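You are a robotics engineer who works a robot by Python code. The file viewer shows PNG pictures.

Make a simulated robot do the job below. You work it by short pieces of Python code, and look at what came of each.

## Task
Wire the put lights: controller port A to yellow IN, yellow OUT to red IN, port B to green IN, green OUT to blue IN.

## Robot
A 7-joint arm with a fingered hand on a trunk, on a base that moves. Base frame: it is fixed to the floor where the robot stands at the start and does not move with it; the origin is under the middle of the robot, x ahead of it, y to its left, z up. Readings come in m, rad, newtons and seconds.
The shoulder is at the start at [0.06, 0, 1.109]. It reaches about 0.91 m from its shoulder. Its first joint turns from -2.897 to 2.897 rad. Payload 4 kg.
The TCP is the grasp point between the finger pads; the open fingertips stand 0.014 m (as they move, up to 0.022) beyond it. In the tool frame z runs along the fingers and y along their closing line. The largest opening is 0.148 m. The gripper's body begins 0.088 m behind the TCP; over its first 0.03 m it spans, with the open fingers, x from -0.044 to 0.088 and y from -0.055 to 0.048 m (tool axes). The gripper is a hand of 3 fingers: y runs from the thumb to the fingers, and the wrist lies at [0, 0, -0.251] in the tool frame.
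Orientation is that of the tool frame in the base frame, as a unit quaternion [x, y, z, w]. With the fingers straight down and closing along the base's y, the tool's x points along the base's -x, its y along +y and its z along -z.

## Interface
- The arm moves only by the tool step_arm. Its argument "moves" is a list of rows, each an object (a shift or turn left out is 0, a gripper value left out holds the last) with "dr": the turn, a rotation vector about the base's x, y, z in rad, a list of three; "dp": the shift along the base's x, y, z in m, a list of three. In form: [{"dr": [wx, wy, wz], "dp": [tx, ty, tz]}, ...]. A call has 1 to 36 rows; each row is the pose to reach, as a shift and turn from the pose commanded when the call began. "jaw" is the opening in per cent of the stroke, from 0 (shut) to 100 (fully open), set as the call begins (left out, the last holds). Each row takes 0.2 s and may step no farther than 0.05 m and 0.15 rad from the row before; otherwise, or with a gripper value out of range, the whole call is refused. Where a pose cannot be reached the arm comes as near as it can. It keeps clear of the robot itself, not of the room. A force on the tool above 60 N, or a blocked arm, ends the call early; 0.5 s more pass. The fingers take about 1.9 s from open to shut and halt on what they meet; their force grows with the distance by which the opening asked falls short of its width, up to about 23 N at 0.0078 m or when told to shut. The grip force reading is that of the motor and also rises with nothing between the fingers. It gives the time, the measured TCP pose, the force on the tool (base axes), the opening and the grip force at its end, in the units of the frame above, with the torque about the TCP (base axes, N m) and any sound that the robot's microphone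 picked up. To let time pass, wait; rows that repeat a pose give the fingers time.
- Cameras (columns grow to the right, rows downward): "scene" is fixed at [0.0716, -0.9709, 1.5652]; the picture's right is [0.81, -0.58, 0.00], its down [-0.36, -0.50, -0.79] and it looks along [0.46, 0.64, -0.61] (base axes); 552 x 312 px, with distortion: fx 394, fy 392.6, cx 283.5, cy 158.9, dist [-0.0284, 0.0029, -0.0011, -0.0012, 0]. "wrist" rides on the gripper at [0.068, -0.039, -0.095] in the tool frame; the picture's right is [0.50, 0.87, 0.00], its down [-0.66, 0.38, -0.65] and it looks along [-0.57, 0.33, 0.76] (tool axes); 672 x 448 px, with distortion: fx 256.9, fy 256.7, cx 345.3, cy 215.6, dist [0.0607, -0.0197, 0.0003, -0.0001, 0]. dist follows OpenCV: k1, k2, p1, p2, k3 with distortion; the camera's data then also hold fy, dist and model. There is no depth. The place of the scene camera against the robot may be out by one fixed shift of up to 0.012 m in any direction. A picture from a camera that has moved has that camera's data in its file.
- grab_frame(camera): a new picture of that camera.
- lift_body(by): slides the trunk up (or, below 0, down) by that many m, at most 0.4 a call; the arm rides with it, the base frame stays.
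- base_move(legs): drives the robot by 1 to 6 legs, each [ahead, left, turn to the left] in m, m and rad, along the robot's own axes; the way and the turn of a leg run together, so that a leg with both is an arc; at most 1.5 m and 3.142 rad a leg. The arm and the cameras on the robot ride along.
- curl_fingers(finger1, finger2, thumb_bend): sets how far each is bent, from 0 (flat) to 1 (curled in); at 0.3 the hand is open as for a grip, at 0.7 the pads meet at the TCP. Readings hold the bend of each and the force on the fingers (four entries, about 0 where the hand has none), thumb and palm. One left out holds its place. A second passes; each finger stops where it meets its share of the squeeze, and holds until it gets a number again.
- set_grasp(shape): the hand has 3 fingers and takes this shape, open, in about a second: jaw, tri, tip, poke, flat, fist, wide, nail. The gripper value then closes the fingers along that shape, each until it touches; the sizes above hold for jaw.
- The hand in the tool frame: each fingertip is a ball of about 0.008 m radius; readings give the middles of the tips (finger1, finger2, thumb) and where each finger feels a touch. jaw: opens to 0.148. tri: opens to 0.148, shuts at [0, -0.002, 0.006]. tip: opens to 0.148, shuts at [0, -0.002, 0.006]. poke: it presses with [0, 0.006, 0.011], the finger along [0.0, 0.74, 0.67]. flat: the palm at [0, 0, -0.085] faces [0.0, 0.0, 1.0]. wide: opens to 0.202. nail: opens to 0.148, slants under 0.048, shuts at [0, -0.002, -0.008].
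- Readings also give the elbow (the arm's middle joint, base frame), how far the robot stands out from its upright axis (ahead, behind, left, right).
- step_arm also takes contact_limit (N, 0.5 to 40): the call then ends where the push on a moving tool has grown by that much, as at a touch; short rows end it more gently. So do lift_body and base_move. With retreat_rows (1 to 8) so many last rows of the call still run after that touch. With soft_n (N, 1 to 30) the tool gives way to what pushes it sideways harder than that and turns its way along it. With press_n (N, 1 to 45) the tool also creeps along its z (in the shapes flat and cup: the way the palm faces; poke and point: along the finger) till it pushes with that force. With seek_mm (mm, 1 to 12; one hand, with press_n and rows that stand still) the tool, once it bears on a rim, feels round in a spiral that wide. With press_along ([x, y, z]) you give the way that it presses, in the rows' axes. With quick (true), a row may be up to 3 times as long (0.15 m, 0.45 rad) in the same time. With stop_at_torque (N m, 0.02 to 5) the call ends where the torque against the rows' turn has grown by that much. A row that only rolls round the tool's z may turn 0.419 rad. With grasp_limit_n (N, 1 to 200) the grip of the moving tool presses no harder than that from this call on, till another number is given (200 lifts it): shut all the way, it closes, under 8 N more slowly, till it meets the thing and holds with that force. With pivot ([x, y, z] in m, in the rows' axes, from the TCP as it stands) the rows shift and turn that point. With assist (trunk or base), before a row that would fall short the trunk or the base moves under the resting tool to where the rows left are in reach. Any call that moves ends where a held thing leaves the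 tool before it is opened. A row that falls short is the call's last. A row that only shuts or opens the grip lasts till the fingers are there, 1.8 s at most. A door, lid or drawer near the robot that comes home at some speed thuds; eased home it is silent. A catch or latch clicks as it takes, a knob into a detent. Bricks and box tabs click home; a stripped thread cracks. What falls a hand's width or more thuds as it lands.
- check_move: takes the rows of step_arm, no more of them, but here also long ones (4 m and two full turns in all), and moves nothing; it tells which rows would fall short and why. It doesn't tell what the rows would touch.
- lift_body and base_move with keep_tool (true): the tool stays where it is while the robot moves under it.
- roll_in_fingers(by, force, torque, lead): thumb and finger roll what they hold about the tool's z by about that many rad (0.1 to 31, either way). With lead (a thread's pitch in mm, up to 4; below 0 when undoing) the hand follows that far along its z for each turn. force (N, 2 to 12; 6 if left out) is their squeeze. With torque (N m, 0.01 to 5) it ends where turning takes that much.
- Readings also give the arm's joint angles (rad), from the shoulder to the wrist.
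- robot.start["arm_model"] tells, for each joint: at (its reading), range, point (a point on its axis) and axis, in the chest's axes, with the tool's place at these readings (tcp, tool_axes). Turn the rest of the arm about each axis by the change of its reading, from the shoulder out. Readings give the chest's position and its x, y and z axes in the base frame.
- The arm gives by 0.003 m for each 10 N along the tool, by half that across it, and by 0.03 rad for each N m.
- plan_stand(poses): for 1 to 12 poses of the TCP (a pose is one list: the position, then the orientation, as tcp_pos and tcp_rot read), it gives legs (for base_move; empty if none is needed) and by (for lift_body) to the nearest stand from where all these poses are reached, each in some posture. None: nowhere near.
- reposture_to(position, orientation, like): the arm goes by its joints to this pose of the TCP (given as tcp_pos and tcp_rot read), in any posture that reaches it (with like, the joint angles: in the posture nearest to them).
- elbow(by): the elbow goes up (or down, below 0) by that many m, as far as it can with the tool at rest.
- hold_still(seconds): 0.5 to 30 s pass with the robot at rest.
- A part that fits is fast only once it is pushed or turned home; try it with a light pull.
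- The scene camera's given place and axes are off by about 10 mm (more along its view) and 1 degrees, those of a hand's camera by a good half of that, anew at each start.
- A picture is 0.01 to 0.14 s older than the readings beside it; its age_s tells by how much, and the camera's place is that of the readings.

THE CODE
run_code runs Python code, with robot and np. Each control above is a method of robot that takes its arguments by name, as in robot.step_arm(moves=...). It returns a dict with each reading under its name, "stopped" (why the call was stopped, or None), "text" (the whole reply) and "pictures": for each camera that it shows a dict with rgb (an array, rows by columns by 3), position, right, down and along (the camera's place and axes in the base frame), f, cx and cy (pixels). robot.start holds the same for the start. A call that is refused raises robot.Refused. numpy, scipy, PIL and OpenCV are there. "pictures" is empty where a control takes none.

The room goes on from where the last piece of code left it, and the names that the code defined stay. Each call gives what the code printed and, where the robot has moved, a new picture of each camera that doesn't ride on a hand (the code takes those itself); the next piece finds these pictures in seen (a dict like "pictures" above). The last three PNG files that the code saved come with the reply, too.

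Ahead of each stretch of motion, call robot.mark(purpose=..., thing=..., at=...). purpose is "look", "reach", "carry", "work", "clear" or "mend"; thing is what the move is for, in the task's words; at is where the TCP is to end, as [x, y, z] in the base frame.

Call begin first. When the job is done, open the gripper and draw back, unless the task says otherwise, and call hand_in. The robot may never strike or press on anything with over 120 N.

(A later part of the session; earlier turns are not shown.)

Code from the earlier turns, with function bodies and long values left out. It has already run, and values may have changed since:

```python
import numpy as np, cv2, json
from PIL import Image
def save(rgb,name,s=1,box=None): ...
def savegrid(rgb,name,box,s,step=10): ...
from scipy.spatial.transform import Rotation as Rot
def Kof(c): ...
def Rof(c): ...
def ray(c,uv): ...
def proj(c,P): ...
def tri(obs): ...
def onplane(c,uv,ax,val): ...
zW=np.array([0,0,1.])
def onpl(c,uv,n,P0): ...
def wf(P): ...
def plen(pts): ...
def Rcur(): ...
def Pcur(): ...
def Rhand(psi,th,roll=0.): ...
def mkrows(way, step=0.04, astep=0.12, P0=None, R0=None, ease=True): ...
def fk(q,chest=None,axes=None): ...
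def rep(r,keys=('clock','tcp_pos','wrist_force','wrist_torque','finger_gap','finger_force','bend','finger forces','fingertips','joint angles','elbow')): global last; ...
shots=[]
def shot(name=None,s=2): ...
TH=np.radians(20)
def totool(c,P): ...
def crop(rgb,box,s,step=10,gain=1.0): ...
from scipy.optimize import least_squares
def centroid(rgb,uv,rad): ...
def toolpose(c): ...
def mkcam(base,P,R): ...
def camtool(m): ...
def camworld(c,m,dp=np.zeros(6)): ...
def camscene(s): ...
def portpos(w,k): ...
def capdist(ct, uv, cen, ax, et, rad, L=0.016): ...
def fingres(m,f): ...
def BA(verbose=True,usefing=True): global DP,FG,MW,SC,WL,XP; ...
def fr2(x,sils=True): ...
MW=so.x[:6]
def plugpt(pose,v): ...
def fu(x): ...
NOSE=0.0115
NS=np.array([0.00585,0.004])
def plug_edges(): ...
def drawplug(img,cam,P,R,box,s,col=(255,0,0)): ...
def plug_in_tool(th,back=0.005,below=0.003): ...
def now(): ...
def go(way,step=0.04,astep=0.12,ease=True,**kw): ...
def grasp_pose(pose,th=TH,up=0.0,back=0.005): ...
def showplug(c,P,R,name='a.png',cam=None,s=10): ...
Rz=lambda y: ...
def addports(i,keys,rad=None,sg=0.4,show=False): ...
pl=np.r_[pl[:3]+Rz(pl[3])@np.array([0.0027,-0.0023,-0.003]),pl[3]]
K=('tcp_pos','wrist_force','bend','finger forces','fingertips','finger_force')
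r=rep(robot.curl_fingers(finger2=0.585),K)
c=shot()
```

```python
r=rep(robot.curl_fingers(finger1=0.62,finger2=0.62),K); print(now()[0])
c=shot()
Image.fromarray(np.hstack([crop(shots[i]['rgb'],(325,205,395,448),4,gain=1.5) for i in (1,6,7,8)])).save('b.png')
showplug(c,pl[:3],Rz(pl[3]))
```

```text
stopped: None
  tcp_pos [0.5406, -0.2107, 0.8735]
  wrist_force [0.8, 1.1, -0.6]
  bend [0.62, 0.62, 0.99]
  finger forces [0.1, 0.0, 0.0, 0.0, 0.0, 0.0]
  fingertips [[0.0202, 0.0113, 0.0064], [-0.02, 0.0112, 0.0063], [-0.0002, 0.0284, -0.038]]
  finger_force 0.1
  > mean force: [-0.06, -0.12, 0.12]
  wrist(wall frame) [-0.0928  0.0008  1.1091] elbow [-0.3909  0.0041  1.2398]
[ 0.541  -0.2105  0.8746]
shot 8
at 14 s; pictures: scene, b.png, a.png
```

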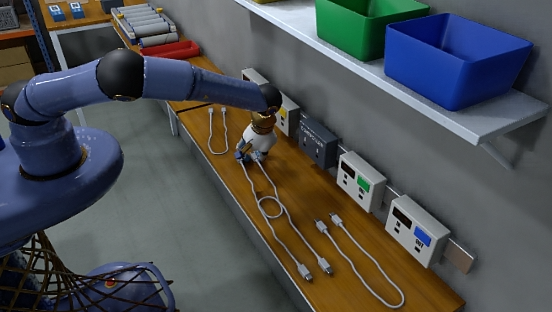

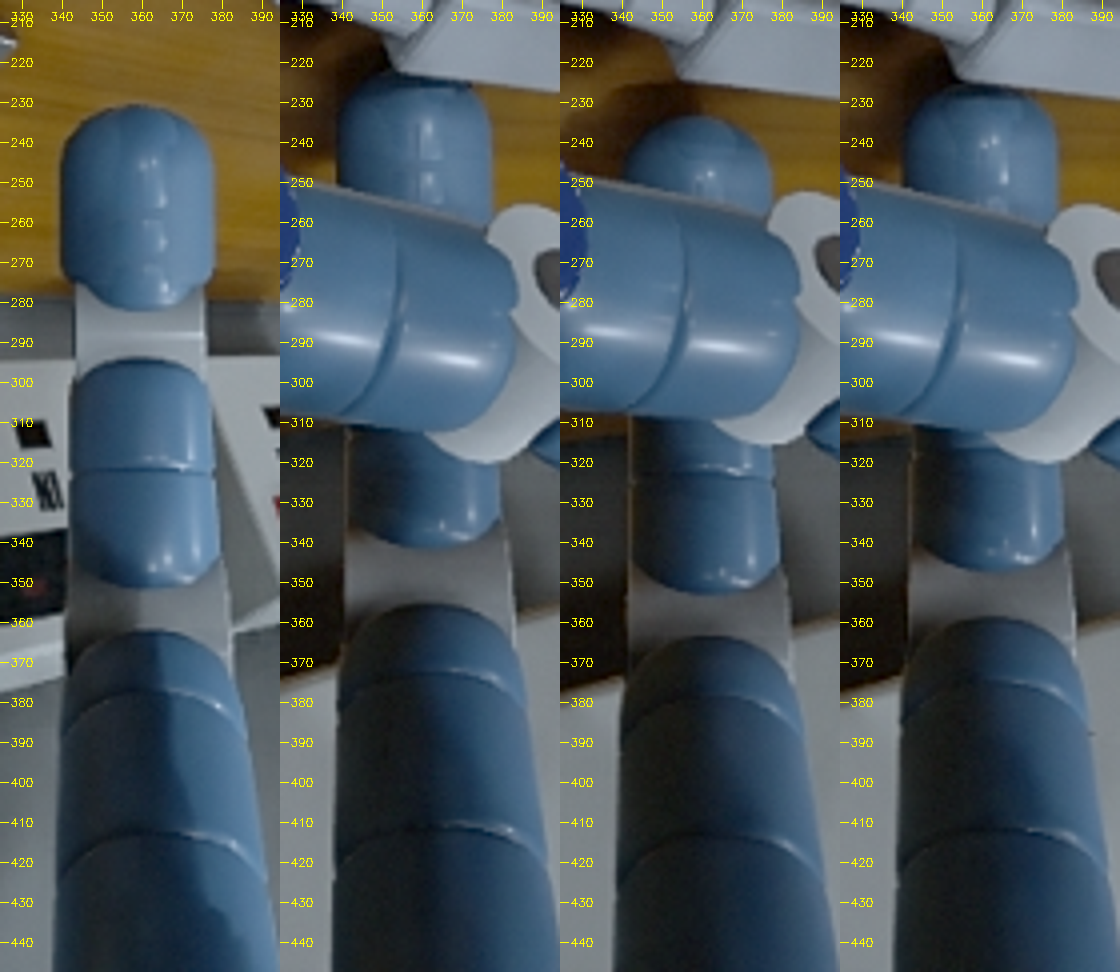

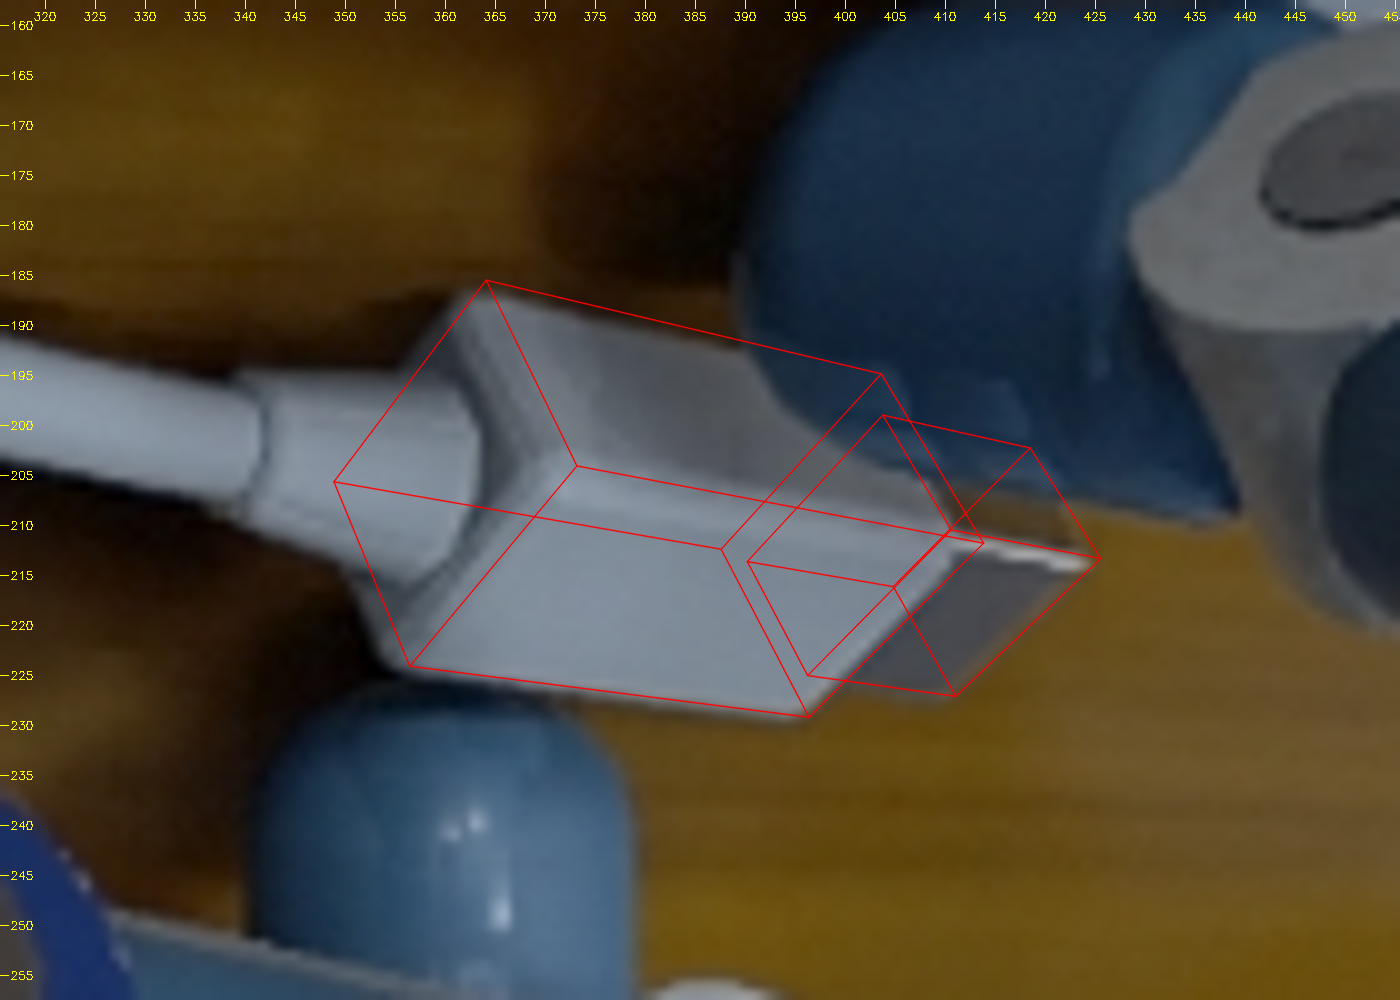

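```python
robot.mark(purpose='reach',thing='first plug of the cable for port A to yellow IN',at=[0.541,-0.211,0.874])
r=rep(robot.curl_fingers(finger1=0.665,finger2=0.665),K); print(now()[0])
c=shot('w.png')
showplug(c,pl[:3],Rz(pl[3]))
```

```text
stopped: None
  tcp_pos [0.5405, -0.2107, 0.8737]
  wrist_force [0.2, -0.3, 0.3]
  bend [0.66, 0.66, 1.0]
  finger forces [3.9, 3.5, 0.1, 0.0, 0.0, 0.1]
  fingertips [[0.0138, 0.006, 0.0058], [-0.013, 0.0073, 0.0055], [-0.0002, 0.0284, -0.038]]
  finger_force 3.8
  > mean force: [-0.3, 0.47, 0.74]
  > touch: [[0.0083, 0.0065, 0.0068], [-0.0071, 0.0075, 0.0062], -]
  wrist(wall frame) [-0.0928  0.0009  1.1092] elbow [-0.3909  0.0043  1.2398]
[ 0.541  -0.2105  0.8748]
shot 9
at 15 s; pictures: scene, w.png, a.png
```

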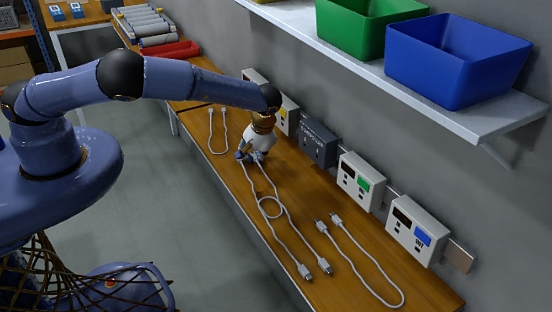

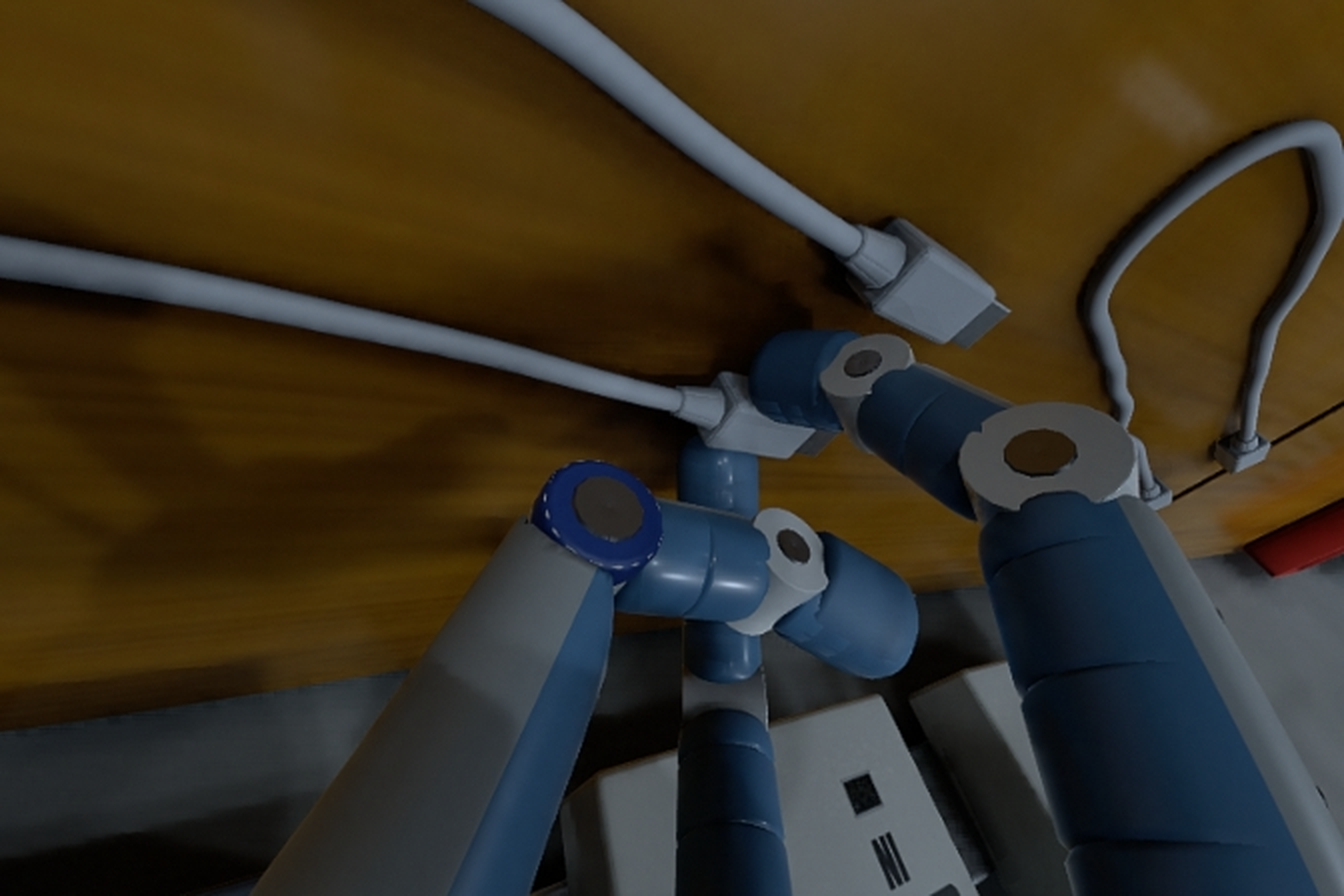

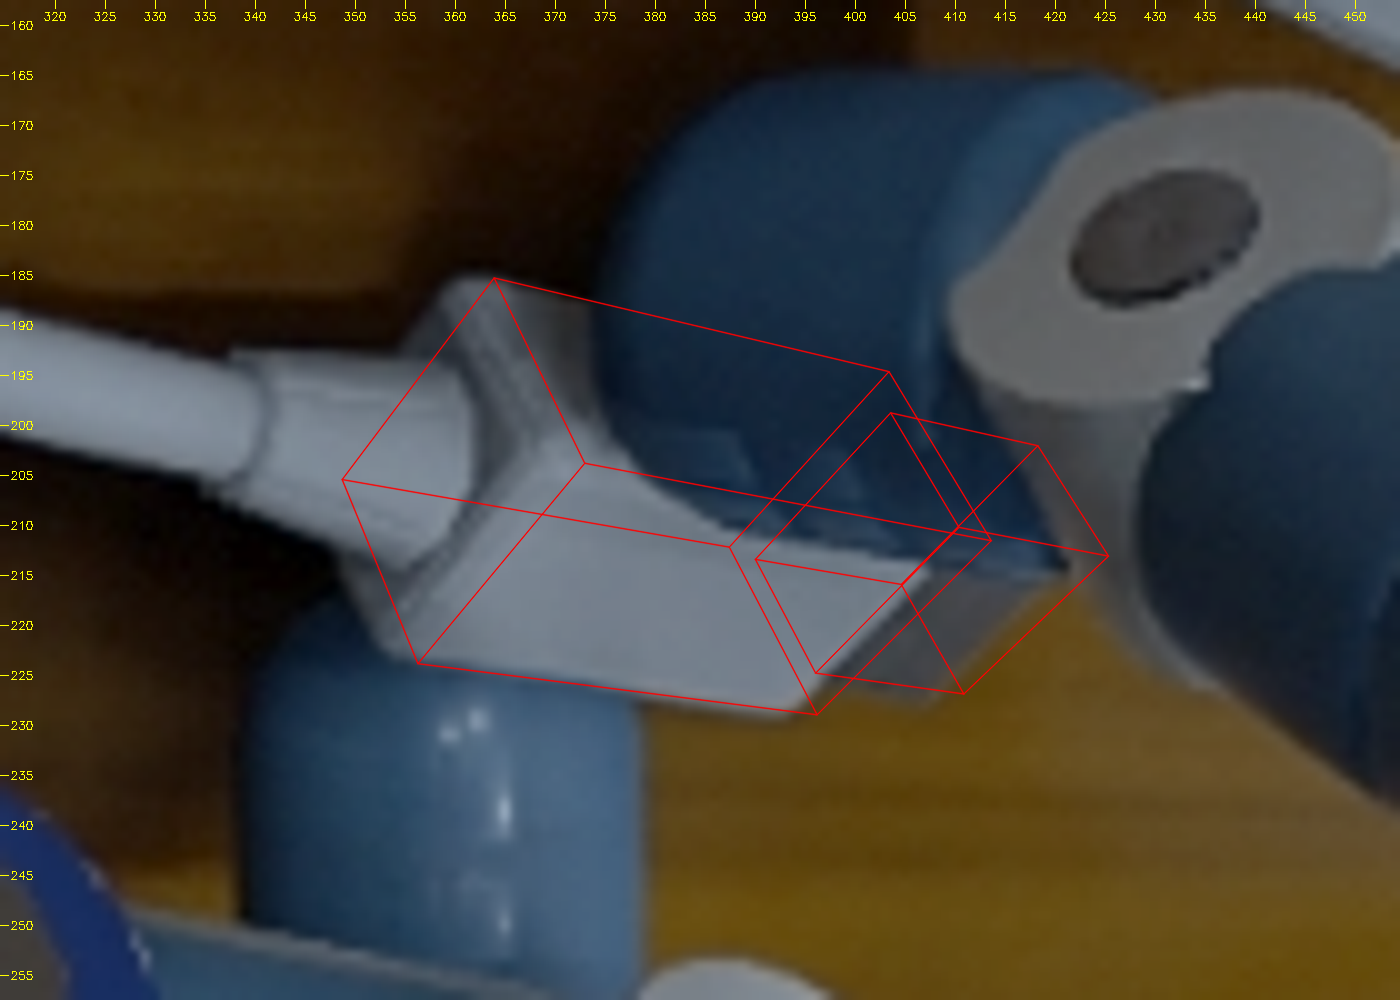

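```python
r=rep(robot.curl_fingers(finger1=0.70,finger2=0.70),K); print(now()[0])
c=shot()
showplug(c,pl[:3],Rz(pl[3]))
```

```text
stopped: None
  tcp_pos [0.5398, -0.2117, 0.8769]
  wrist_force [-1.0, -2.5, 9.4]
  bend [0.65, 0.64, 1.0]
  finger forces [9.3, 9.1, 0.0, 0.1, 0.0, 0.0]
  fingertips [[0.0129, 0.0064, 0.0101], [-0.0136, 0.008, 0.0103], [-0.0002, 0.0284, -0.038]]
  finger_force 9.1
  > mean force: [-0.63, -1.33, 6.3]
  > touch: [[0.009, 0.0061, 0.0106], [-0.0091, 0.006, 0.012], -]
  wrist(wall frame) [-0.0938 -0.0006  1.1121] elbow [-0.3926  0.004   1.2411]
[ 0.5399 -0.2119  0.8772]
shot 10
at 16 s; pictures: scene, a.png
```

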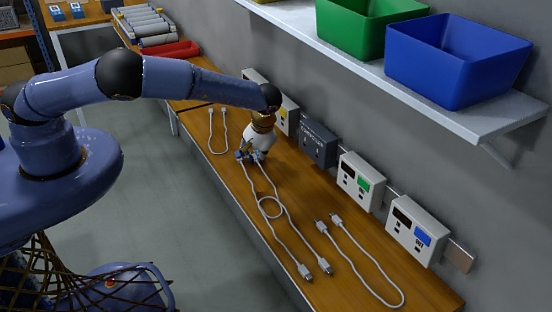

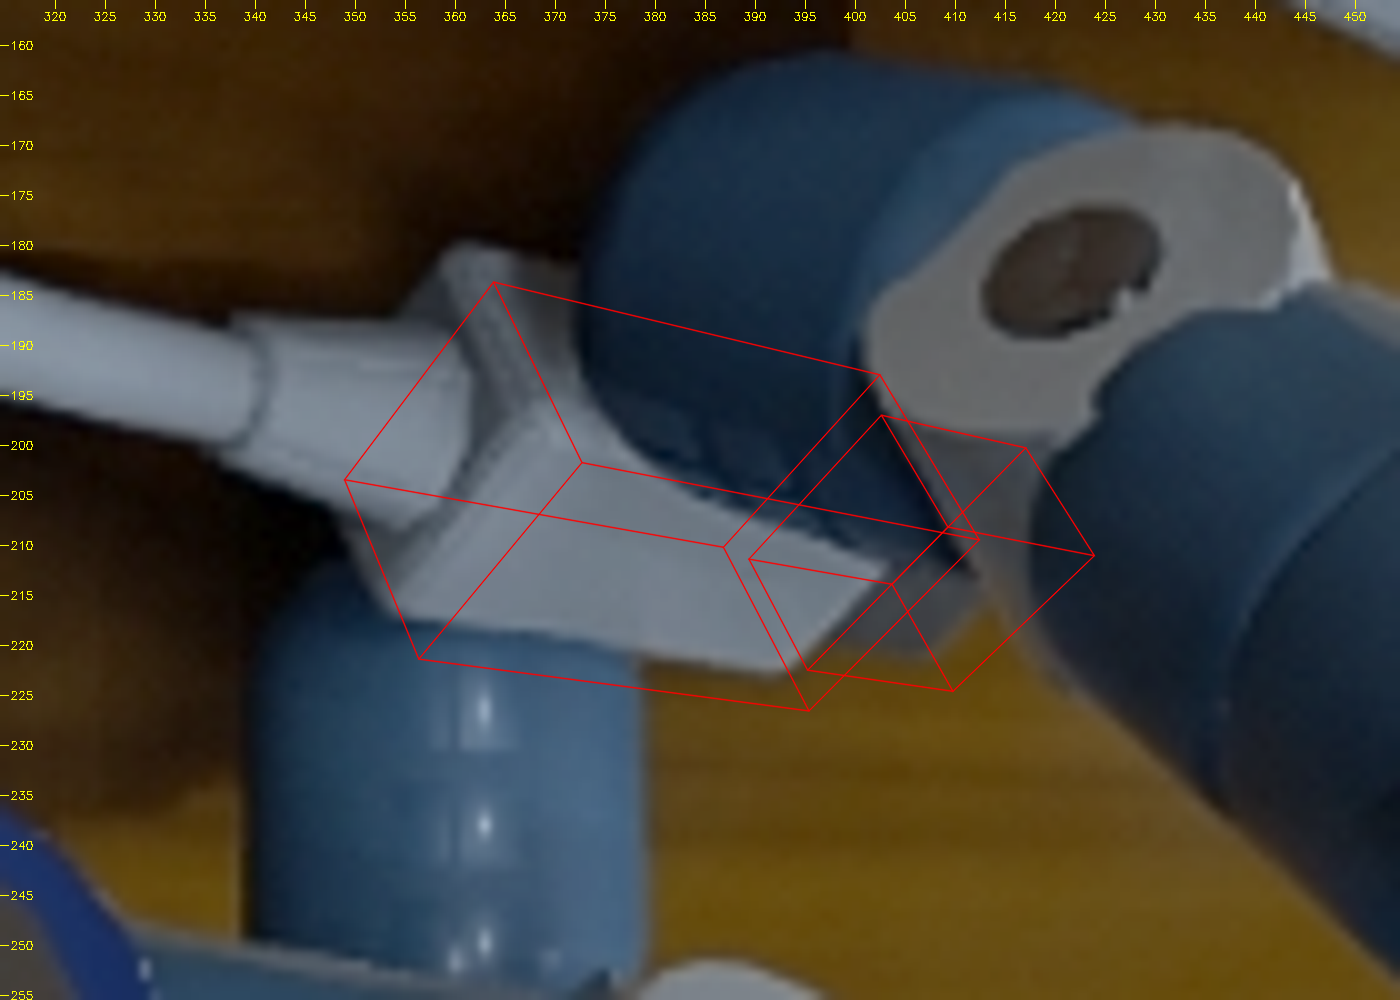

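```python
robot.mark(purpose='carry',thing='plug for controller port A',at=[0.60,-0.305,0.948])
r=rep(robot.step_arm(moves=[{'dp':[0,0,z]} for z in (0.005,0.012,0.022,0.035)]),K); print(now()[0])
c=shot('w.png')
PIN=np.array([0,0.007,0.0105])
showplug(c,*plug_in_tool(TH,0.0065,0.002),cam=camtool(MW))
```

```text
stopped: stopped in row 4: the held thing left the tool; the commanded pose is now the measured one
  tcp_pos [0.5405, -0.2108, 0.9097]
  wrist_force [0.1, 0.5, 0.9]
  bend [0.68, 0.67, 1.0]
  finger forces [0.1, 0.0, 0.1, 0.0, 0.0, 0.1]
  fingertips [[0.0063, 0.0079, 0.0087], [-0.0057, 0.0058, 0.0094], [-0.0002, 0.0272, -0.04]]
  finger_force 0.0
  > joints allow a turn about the tool's z of: [4.712, -1.745]
  > stopped in row 4: the held thing left the tool; the commanded pose is now the measured one
  wrist(wall frame) [-0.0919  0.0014  1.1456] elbow [-0.3978  0.0083  1.2566]
[ 0.5411 -0.209   0.9097]
shot 11
at 18 s; pictures: scene, w.png, a.png
```

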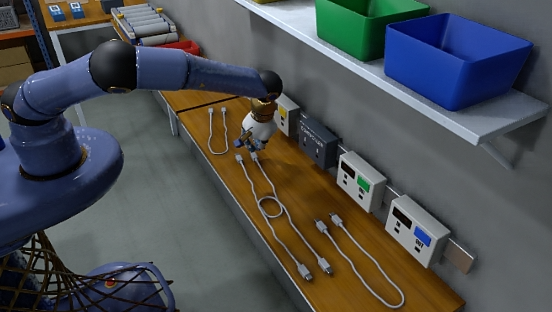

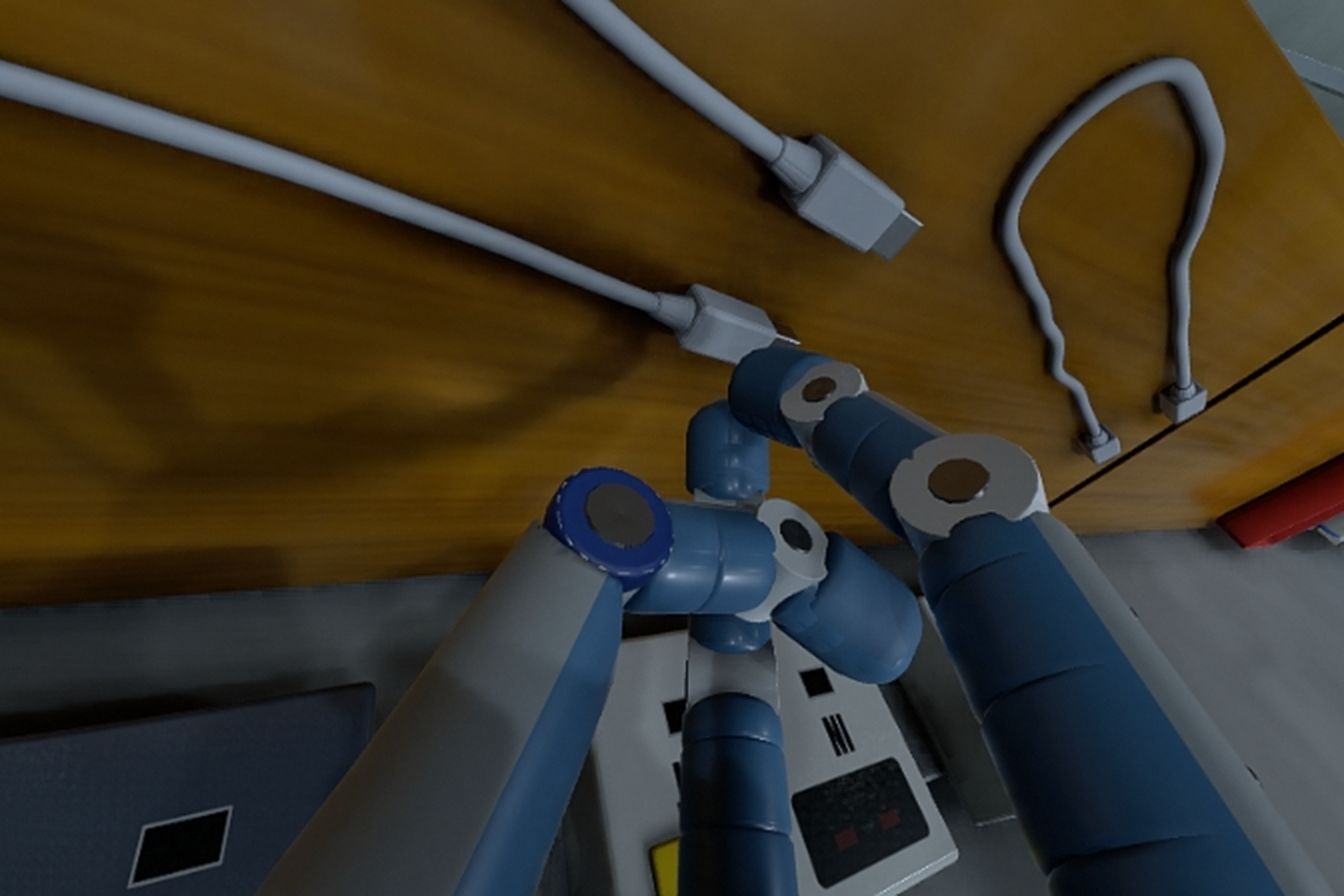

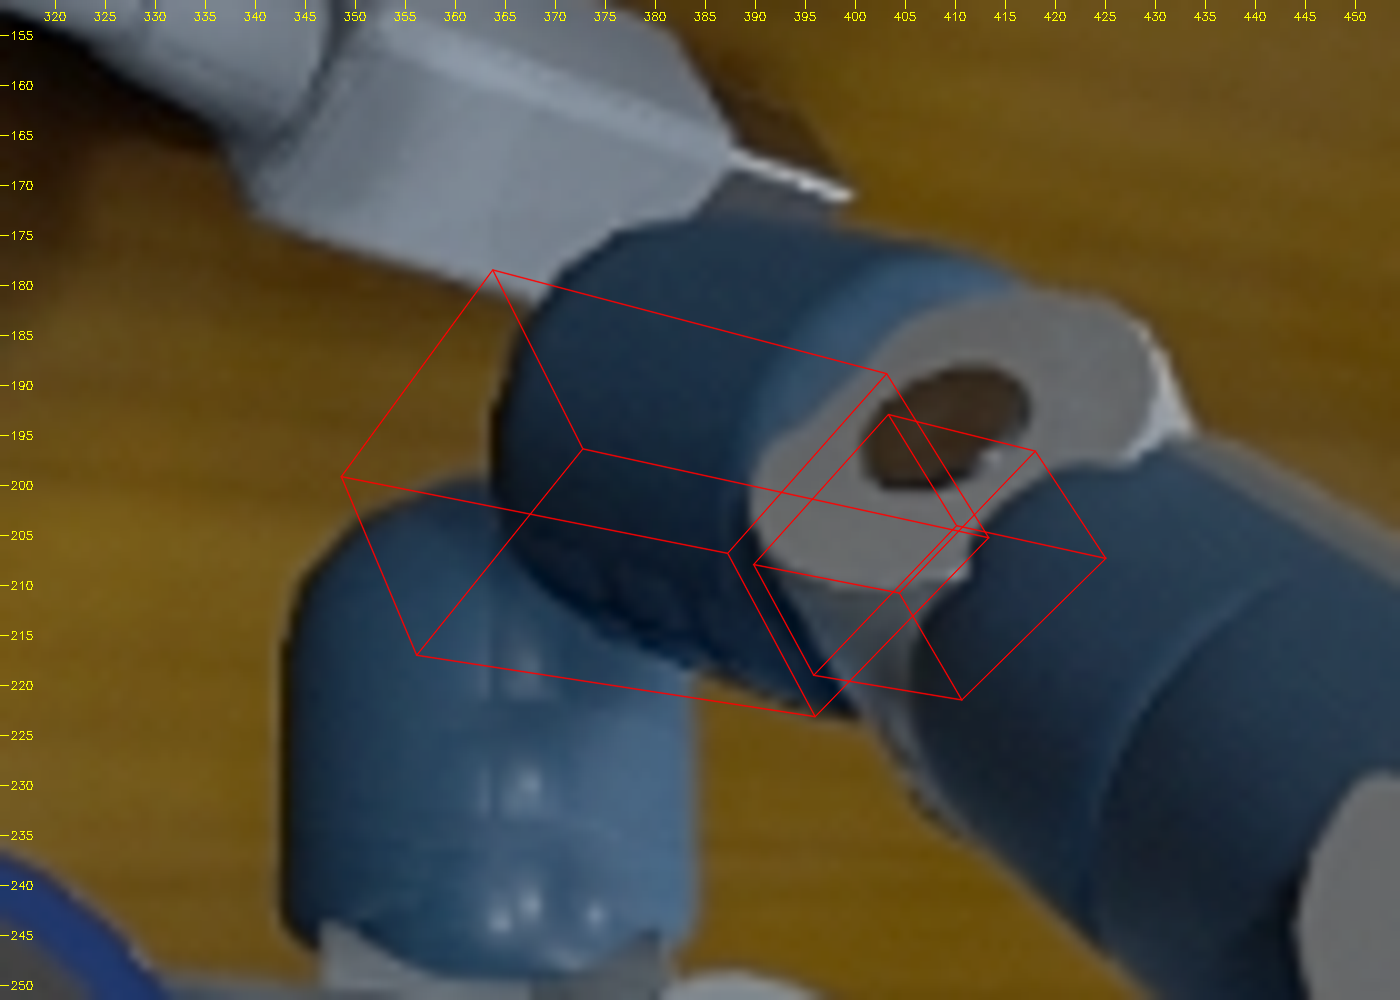

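```python
robot.mark(purpose='mend',thing='first plug of the cable for port A to yellow IN',at=[0.541,-0.211,0.874])
r=rep(robot.curl_fingers(finger1=0.61,finger2=0.61),K)
c=shot()
from scipy.ndimage import map_coordinates
HS=np.array([0.0130,0.0070,0.0056]); ZP=0.8680
def sil_samples(cam,P,R,hs=None,nose=None):
    hs=HS if hs is None else hs; nose=NOSE if nose is None else nose
    C=R.T@(cam['position']-P); out=[]
    for ax in range(3):
        b,cx=[i for i in range(3) if i!=ax]
        for sb in (-1,1):
            for sc in (-1,1):
                vb=sb*C[b]>hs[b]; vc=sc*C[cx]>hs[cx]
                if vb==vc: continue
                for f in np.linspace(-0.75,0.75,12 if ax==0 else 6):
                    v=np.zeros(3); v[ax]=f; v[b]=sb; v[cx]=sc; e=np.zeros(3); e[ax]=1
                    out.append(('b',v,e))
    for f in np.linspace(-0.7,0.7,6): out.append(('n',np.array([1,f,1.]),np.array([0,1.,0])))
    sg=-np.sign(C[1])
    for f in np.linspace(0.45,0.85,3): out.append(('n',np.array([f,sg,1.]),np.array([1.,0,0])))
    return out
def sp(kind,v,hs,nose): return v*hs if kind=='b' else np.array([hs[0]+v[0]*nose,v[1]*NS[0],v[2]*NS[1]])
def find_edges(rgb,cam,P,R,W,hs=None,nose=None):
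    hs=HS if hs is None else hs; nose=NOSE if nose is None else nose
    im=rgb.astype(float); uc=proj(cam,P)[0]; found=[]
    for kind,v,e in sil_samples(cam,P,R,hs,nose):
        p=sp(kind,v,hs,nose); u,u2=proj(cam,[P+R@p,P+R@(p+e*0.001)]); t=(u2-u)/np.linalg.norm(u2-u); n=np.array([-t[1],t[0]])
        ref=uc if kind=='b' else proj(cam,P+R@np.array([hs[0]+nose*0.3,0,NS[1]]))[0]
        if n@(u-ref)<0: n=-n
        s=np.arange(-W-2,W+2.01,0.25); xy=u+np.outer(s,n)
        Rr,G,B=[map_coordinates(im[:,:,k],[xy[:,1],xy[:,0]],order=1,mode='nearest') for k in range(3)]
        best=None
        for i in range(8,len(s)-8):
            bi,bo=B[i-7],B[i+7]
            if bi>bo+22 and Rr[i+7]>1.35*bo and 0.92*Rr[i-7]<bi<1.45*Rr[i-7] and B[i]>=(bi+bo)/2>B[i+1]:
                if best is None or abs(s[i])<abs(best): best=s[i]+0.25*(B[i]-(bi+bo)/2)/(B[i]-B[i+1])
        if best is not None: found.append((kind,v,u+n*best,n))
    return found
def fit_plug(c,cam,P,R,sig=(0.01,0.01,1e-4,1e-3,1e-3,0.5),Ws=(8,4,2),quiet=False):
    # sig: prior on shift (plug axes) and turn (plug axes)
    x=np.zeros(6); sig=np.array(sig); pose=lambda x:(P+R@x[:3],R@Rot.from_rotvec(x[3:]).as_matrix())
    for W in Ws:
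        fe=find_edges(c['rgb'],cam,*pose(x),W)
        if len(fe)<5: print('too few edges',len(fe)); return pose(x)
        pts=np.array([sp(k,v,HS,NOSE) for k,v,_,_ in fe]); U=np.array([f[2] for f in fe]); N=np.array([f[3] for f in fe])
        def fu(x):
            Q,RR=pose(x); return np.r_[((proj(cam,Q+pts@RR.T)-U)*N).sum(1)/0.5,x/sig]
        so=least_squares(fu,x,x_scale=[1e-3]*3+[0.03]*3,loss='soft_l1'); x=so.x
    if not quiet: print('edges',len(fe),'rms px',np.round(np.sqrt(np.mean(so.fun[:-6]**2))*0.5,2),'shift mm',x[:3]*1000,'turn deg',np.degrees(x[3:]))
    return pose(x)
def yawof(R): return np.arctan2(R[1,0],R[0,0])
# effective size from the views of the untouched plug
P_=np.array([pl[0],pl[1],ZP]); R_=Rz(pl[3]); hs=HS.copy(); nose=NOSE
for it in range(3):
    cams={i:camworld(shots[i],MW,DP.get(i,np.zeros(6))) for i in (2,3,4)}
    fes={i:find_edges(shots[i]['rgb'],cams[i],P_,R_,3,hs,nose) for i in cams}
    def fu(x):
        res=[]
        for i in cams:
            for k,v,u,n in fes[i]: res.append((proj(cams[i],x[:3]+Rz(x[3])@sp(k,v,x[4:7],x[7]))[0]-u)@n)
        return np.r_[res,(x[4:7]-[0.013,0.007,0.0056])/0.001,(x[2]-ZP)/0.001]
    so=least_squares(fu,np.r_[P_,yawof(R_),hs,nose],x_scale=[1e-3]*3+[0.03]+[1e-3]*4,loss='soft_l1',f_scale=0.5); P_=so.x[:3];R_=Rz(so.x[3]);hs=so.x[4:7];nose=so.x[7]
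    print(so.x,len(so.fun),np.std(so.fun))
```

```text
stopped: None
  tcp_pos [0.5404, -0.2108, 0.9096]
  wrist_force [0.0, -1.0, 0.0]
  bend [0.61, 0.61, 1.0]
  finger forces [0.1, 0.0, 0.0, 0.0, 0.0, 0.0]
  fingertips [[0.0206, 0.0124, 0.0062], [-0.0222, 0.0131, 0.0061], [0.0006, 0.0294, -0.0383]]
  finger_force 0.0
  > mean force: [0.13, -0.2, 0.03]
  wrist(wall frame) [-0.092   0.0012  1.1454] elbow [-0.3978  0.0083  1.2566]
shot 12
[ 0.5457 -0.1943  0.8681  1.4011  0.0132  0.0068  0.0058  0.0115] 147 0.4326670996914683
[ 0.5457 -0.1943  0.8681  1.401   0.0132  0.0068  0.0058  0.0115] 147 0.5054841309714871
[ 0.5457 -0.1943  0.8681  1.4012  0.0132  0.0068  0.0058  0.0115] 147 0.5109842565812381
at 19 s; pictures: scene
```

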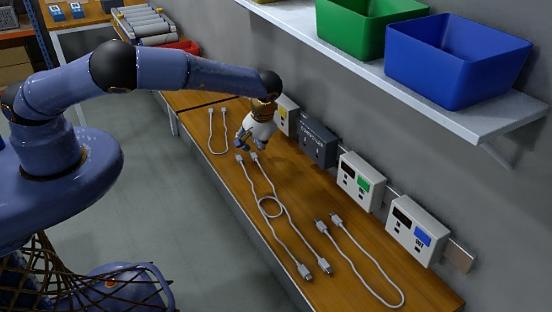

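```python
HS=np.array([0.0132,0.0068,0.0058]); NOSE=0.0115; ZP=0.8681
P,R=fit_plug(c,camworld(c,MW),P_,R_); pl=np.r_[P,yawof(R)]; print(pl,np.degrees(pl[3]))
showplug(c,P,R,s=8)
# how good are the given camera places? compare with the readings over the views of the resting plug
for i in (3,4,5,6,7,8):
    Pq,Rq=fit_plug(shots[i],camworld(shots[i],MW),P_,R_,quiet=True)
    ci=shots[i]; ct=camtool(MW); alt=mkcam(ci,ci['P']+ci['R']@ct['position'],ci['R']@Rof(ct)); Pr,Rr=fit_plug(ci,alt,P_,R_,quiet=True)
    print(i,'by camera place',(Pq-P_)*1000,'by tcp reading',(Pr-P_)*1000,' implied-reading',(toolpose(ci)[0]-ci['P'])*1000)
```

```text
edges 43 rms px 0.35 shift mm [ 3.505   0.8353 -0.0072] turn deg [-0.0006  0.0022 -2.1126]
[ 0.5455 -0.1907  0.8681  1.3643] 78.16857204392096
3 by camera place [-0.1521 -0.1439  0.0113] by tcp reading [-0.9739 -3.0924 -0.1268]  implied-reading [-0.5822  1.4506  2.1507]
4 by camera place [-0.0907 -0.2035 -0.0129] by tcp reading [-0.1173 -1.6169 -0.0206]  implied-reading [-0.0304  1.3737  0.0413]
5 by camera place [-1.4481  0.0778  0.0113] by tcp reading [-0.6524 -0.1599  0.043 ]  implied-reading [-0.3568  0.5767 -0.3343]
6 by camera place [ 0.8055 -0.3202  0.0714] by tcp reading [-2.5917 -2.9709 -0.6315]  implied-reading [1.5186 0.6765 2.4979]
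7 by camera place [ 0.3195 -0.777   0.1729] by tcp reading [-1.0519 -1.9077 -0.048 ]  implied-reading [0.4409 0.2042 1.0089]
8 by camera place [ 0.3794 -0.7951  0.1623] by tcp reading [-1.1074 -2.0178 -0.0447]  implied-reading [0.4452 0.2044 1.1137]
at 19 s; pictures: a.png
```

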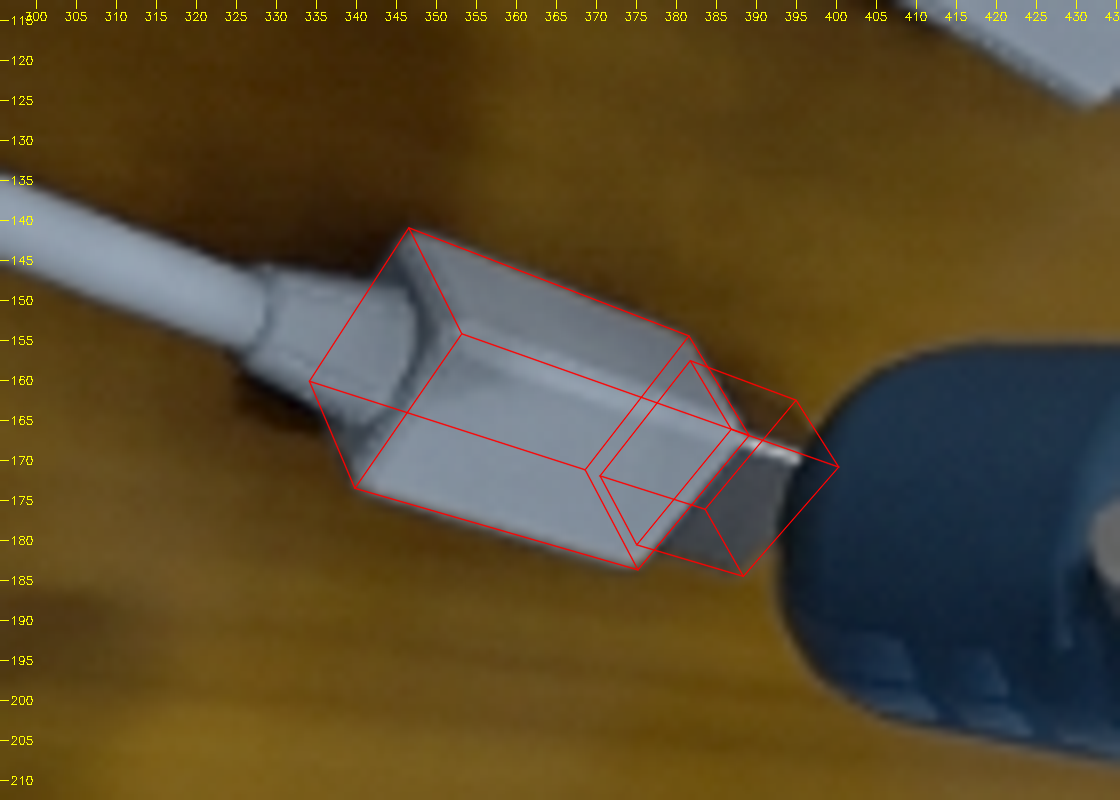

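```python
PIN=np.array([0,0.0070,0.006])
def grasp_pose(pose,th=TH,up=0.0,back=0.0055):
    R=Rhand(pose[3],th); d=np.array([np.cos(pose[3]),np.sin(pose[3]),0])
    return np.r_[pose[:2],ZP]-back*d+(0.0027+up)*zW-R@PIN,R
def descend(pl,rise=0.0022,back=0.0055):
    P0,R0=now(); Pg,Rg=grasp_pose(pl,up=0.0005,back=back)
    dr=Rot.from_matrix(Rg@R0.T).as_rotvec(); D=Pg-P0
    rows=[{'dp':[D[0]*g,D[1]*g,D[2]*f],'dr':(dr*g).tolist()} for f,g in ((0.35,0.7),(0.7,1),(1.0,1))]+[{'dp':(D-zW*0.001*k).tolist(),'dr':dr.tolist()} for k in range(1,8)]
    rows.append({'dp':(np.array(rows[-1]['dp'])+zW*rise).tolist(),'dr':dr.tolist()})
    r=rep(robot.step_arm(moves=rows,contact_limit=1.5,retreat_rows=1),K)
    P,R=now(); print('at',P,'off grasp mm',(P-grasp_pose(pl,back=back)[0])*1000); return r
print(grasp_pose(pl)[0])
r=descend(pl)
c=shot(); P,R=fit_plug(c,camworld(c,MW),pl[:3],Rz(pl[3]),Ws=(5,2)); Pt,Rt=toolpose(c); print('plug in tool',Rt.T@(P-Pt),'yaw diff',np.degrees(yawof(R)-np.arctan2(Rt[1,1],Rt[0,1])))
showplug(c,P,R,s=8)
```

```text
[ 0.5426 -0.2046  0.874 ]
stopped: None
  tcp_pos [0.5434, -0.2069, 0.8727]
  wrist_force [-0.6, 0.0, 0.6]
  bend [0.61, 0.61, 1.0]
  finger forces [0.0, 0.0, 0.0, 0.1, 0.0, 0.1]
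  fingertips [[0.0206, 0.0124, 0.0062], [-0.0222, 0.0131, 0.0061], [0.0006, 0.0294, -0.0383]]
  finger_force 0.0
  > joints allow a turn about the tool's z of: [4.712, -1.745]
  > a touch in row 8; it went on from row 11
  wrist(wall frame) [-0.0926  0.0069  1.1104] elbow [-0.3909  0.0046  1.2407]
at [ 0.5437 -0.2052  0.8735] off grasp mm [ 1.1225 -0.6372 -0.5085]
shot 13
edges 39 rms px 0.4 shift mm [-0.8703 -0.8785 -0.2423] turn deg [ 0.0003  0.0179 -0.3354]
plug in tool [0.0004 0.0109 0.01  ] yaw diff -0.2757386700462846
at 23 s; pictures: scene, a.png
```

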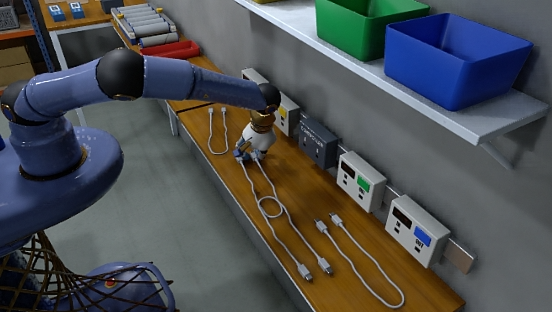

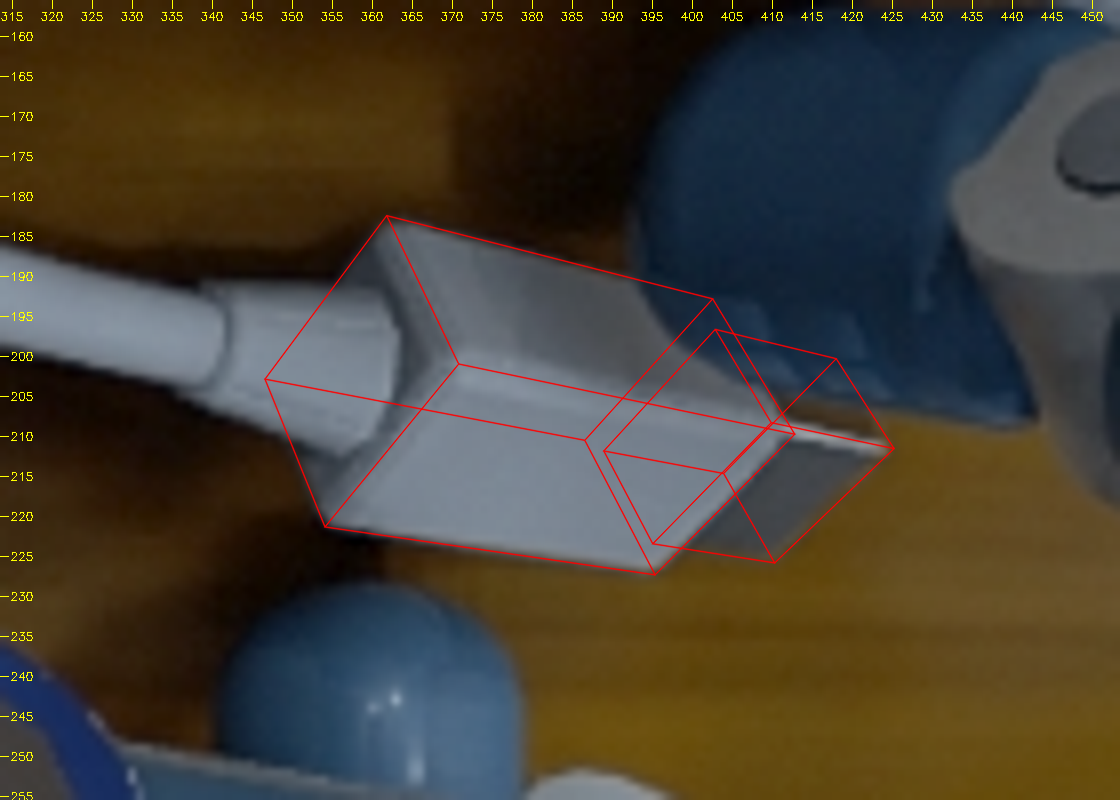

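```python
K=('tcp_pos','wrist_force','bend','finger forces','fingertips')
def inhand(c,P=None,R=None,sig=(0.002,0.0006,0.002,0.05,0.15,0.08),Ws=(6,3,2),name='a.png'):
    if P is None: P,R=plug_in_tool(TH,0.0062,0.0025)
    P,R=fit_plug(c,camtool(MW),P,R,sig=sig,Ws=Ws)
    R0=plug_in_tool(TH)[1]; print('in hand: centre',P,'roll,pitch,yaw deg',np.degrees(Rot.from_matrix(R0.T@R).as_rotvec()))
    if name: showplug(c,P,R,name=name,cam=camtool(MW),s=8)
    return P,R
r=rep(robot.curl_fingers(finger1=0.666,finger2=0.666),K)
c=shot(); H0=inhand(c,name='b.png')
ff=r['finger forces']
if min(ff[:2])>2 and max(f[2] for f in r['fingertips'][:2])<0.0078:
    robot.mark(purpose='carry',thing='plug for controller port A',at=[0.60,-0.305,0.948])
    r=rep(robot.step_arm(moves=[{'dp':[0,0,z]} for z in (0.006,0.015,0.028,0.04)]),K)
    c=shot('w.png'); H=inhand(c,*H0)
```

```text
stopped: None
  tcp_pos [0.5435, -0.2068, 0.8729]
  wrist_force [0.3, -0.2, 0.7]
  bend [0.66, 0.66, 1.0]
  finger forces [3.3, 3.2, 0.0, 0.0, 0.1, 0.1]
  fingertips [[0.0138, 0.0072, 0.006], [-0.0132, 0.0071, 0.0065], [0.0004, 0.0293, -0.0392]]
  > mean force: [0.18, 0.22, 0.05]
  > touch: [[0.0083, 0.0061, 0.0055], [-0.007, 0.0071, 0.0059], -]
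  wrist(wall frame) [-0.0926  0.007   1.1105] elbow [-0.3909  0.0048  1.2408]
shot 14
edges 21 rms px 0.24 shift mm [-3.1128 -0.3539 -0.1182] turn deg [ 0.74    0.5036 -1.1425]
in hand: centre [-0.0004  0.009   0.0095] roll,pitch,yaw deg [ 0.74    0.5036 -1.1425]
stopped: None
  tcp_pos [0.5431, -0.2059, 0.9137]
  wrist_force [-0.1, -1.4, -0.2]
  bend [0.66, 0.66, 1.0]
  finger forces [3.5, 3.6, 0.0, 0.0, 0.0, 0.0]
  fingertips [[0.0139, 0.0074, 0.0064], [-0.0142, 0.0073, 0.0051], [0.0004, 0.0293, -0.0392]]
  > touch: [[0.0085, 0.007, 0.0062], [-0.0078, 0.0071, 0.0052], -]
  > joints allow a turn about the tool's z of: [4.712, -1.745]
  wrist(wall frame) [-0.0918  0.0073  1.1506] elbow [-0.3987  0.0093  1.2592]
shot 15
edges 18 rms px 0.46 shift mm [ 0.8262 -0.1708 -0.0522] turn deg [-1.2309 -2.1822 -0.714 ]
in hand: centre [-0.0005  0.0098  0.0099] roll,pitch,yaw deg [-0.5158 -1.6616 -1.8649]
at 25 s; pictures: scene, b.png, w.png, a.png
```

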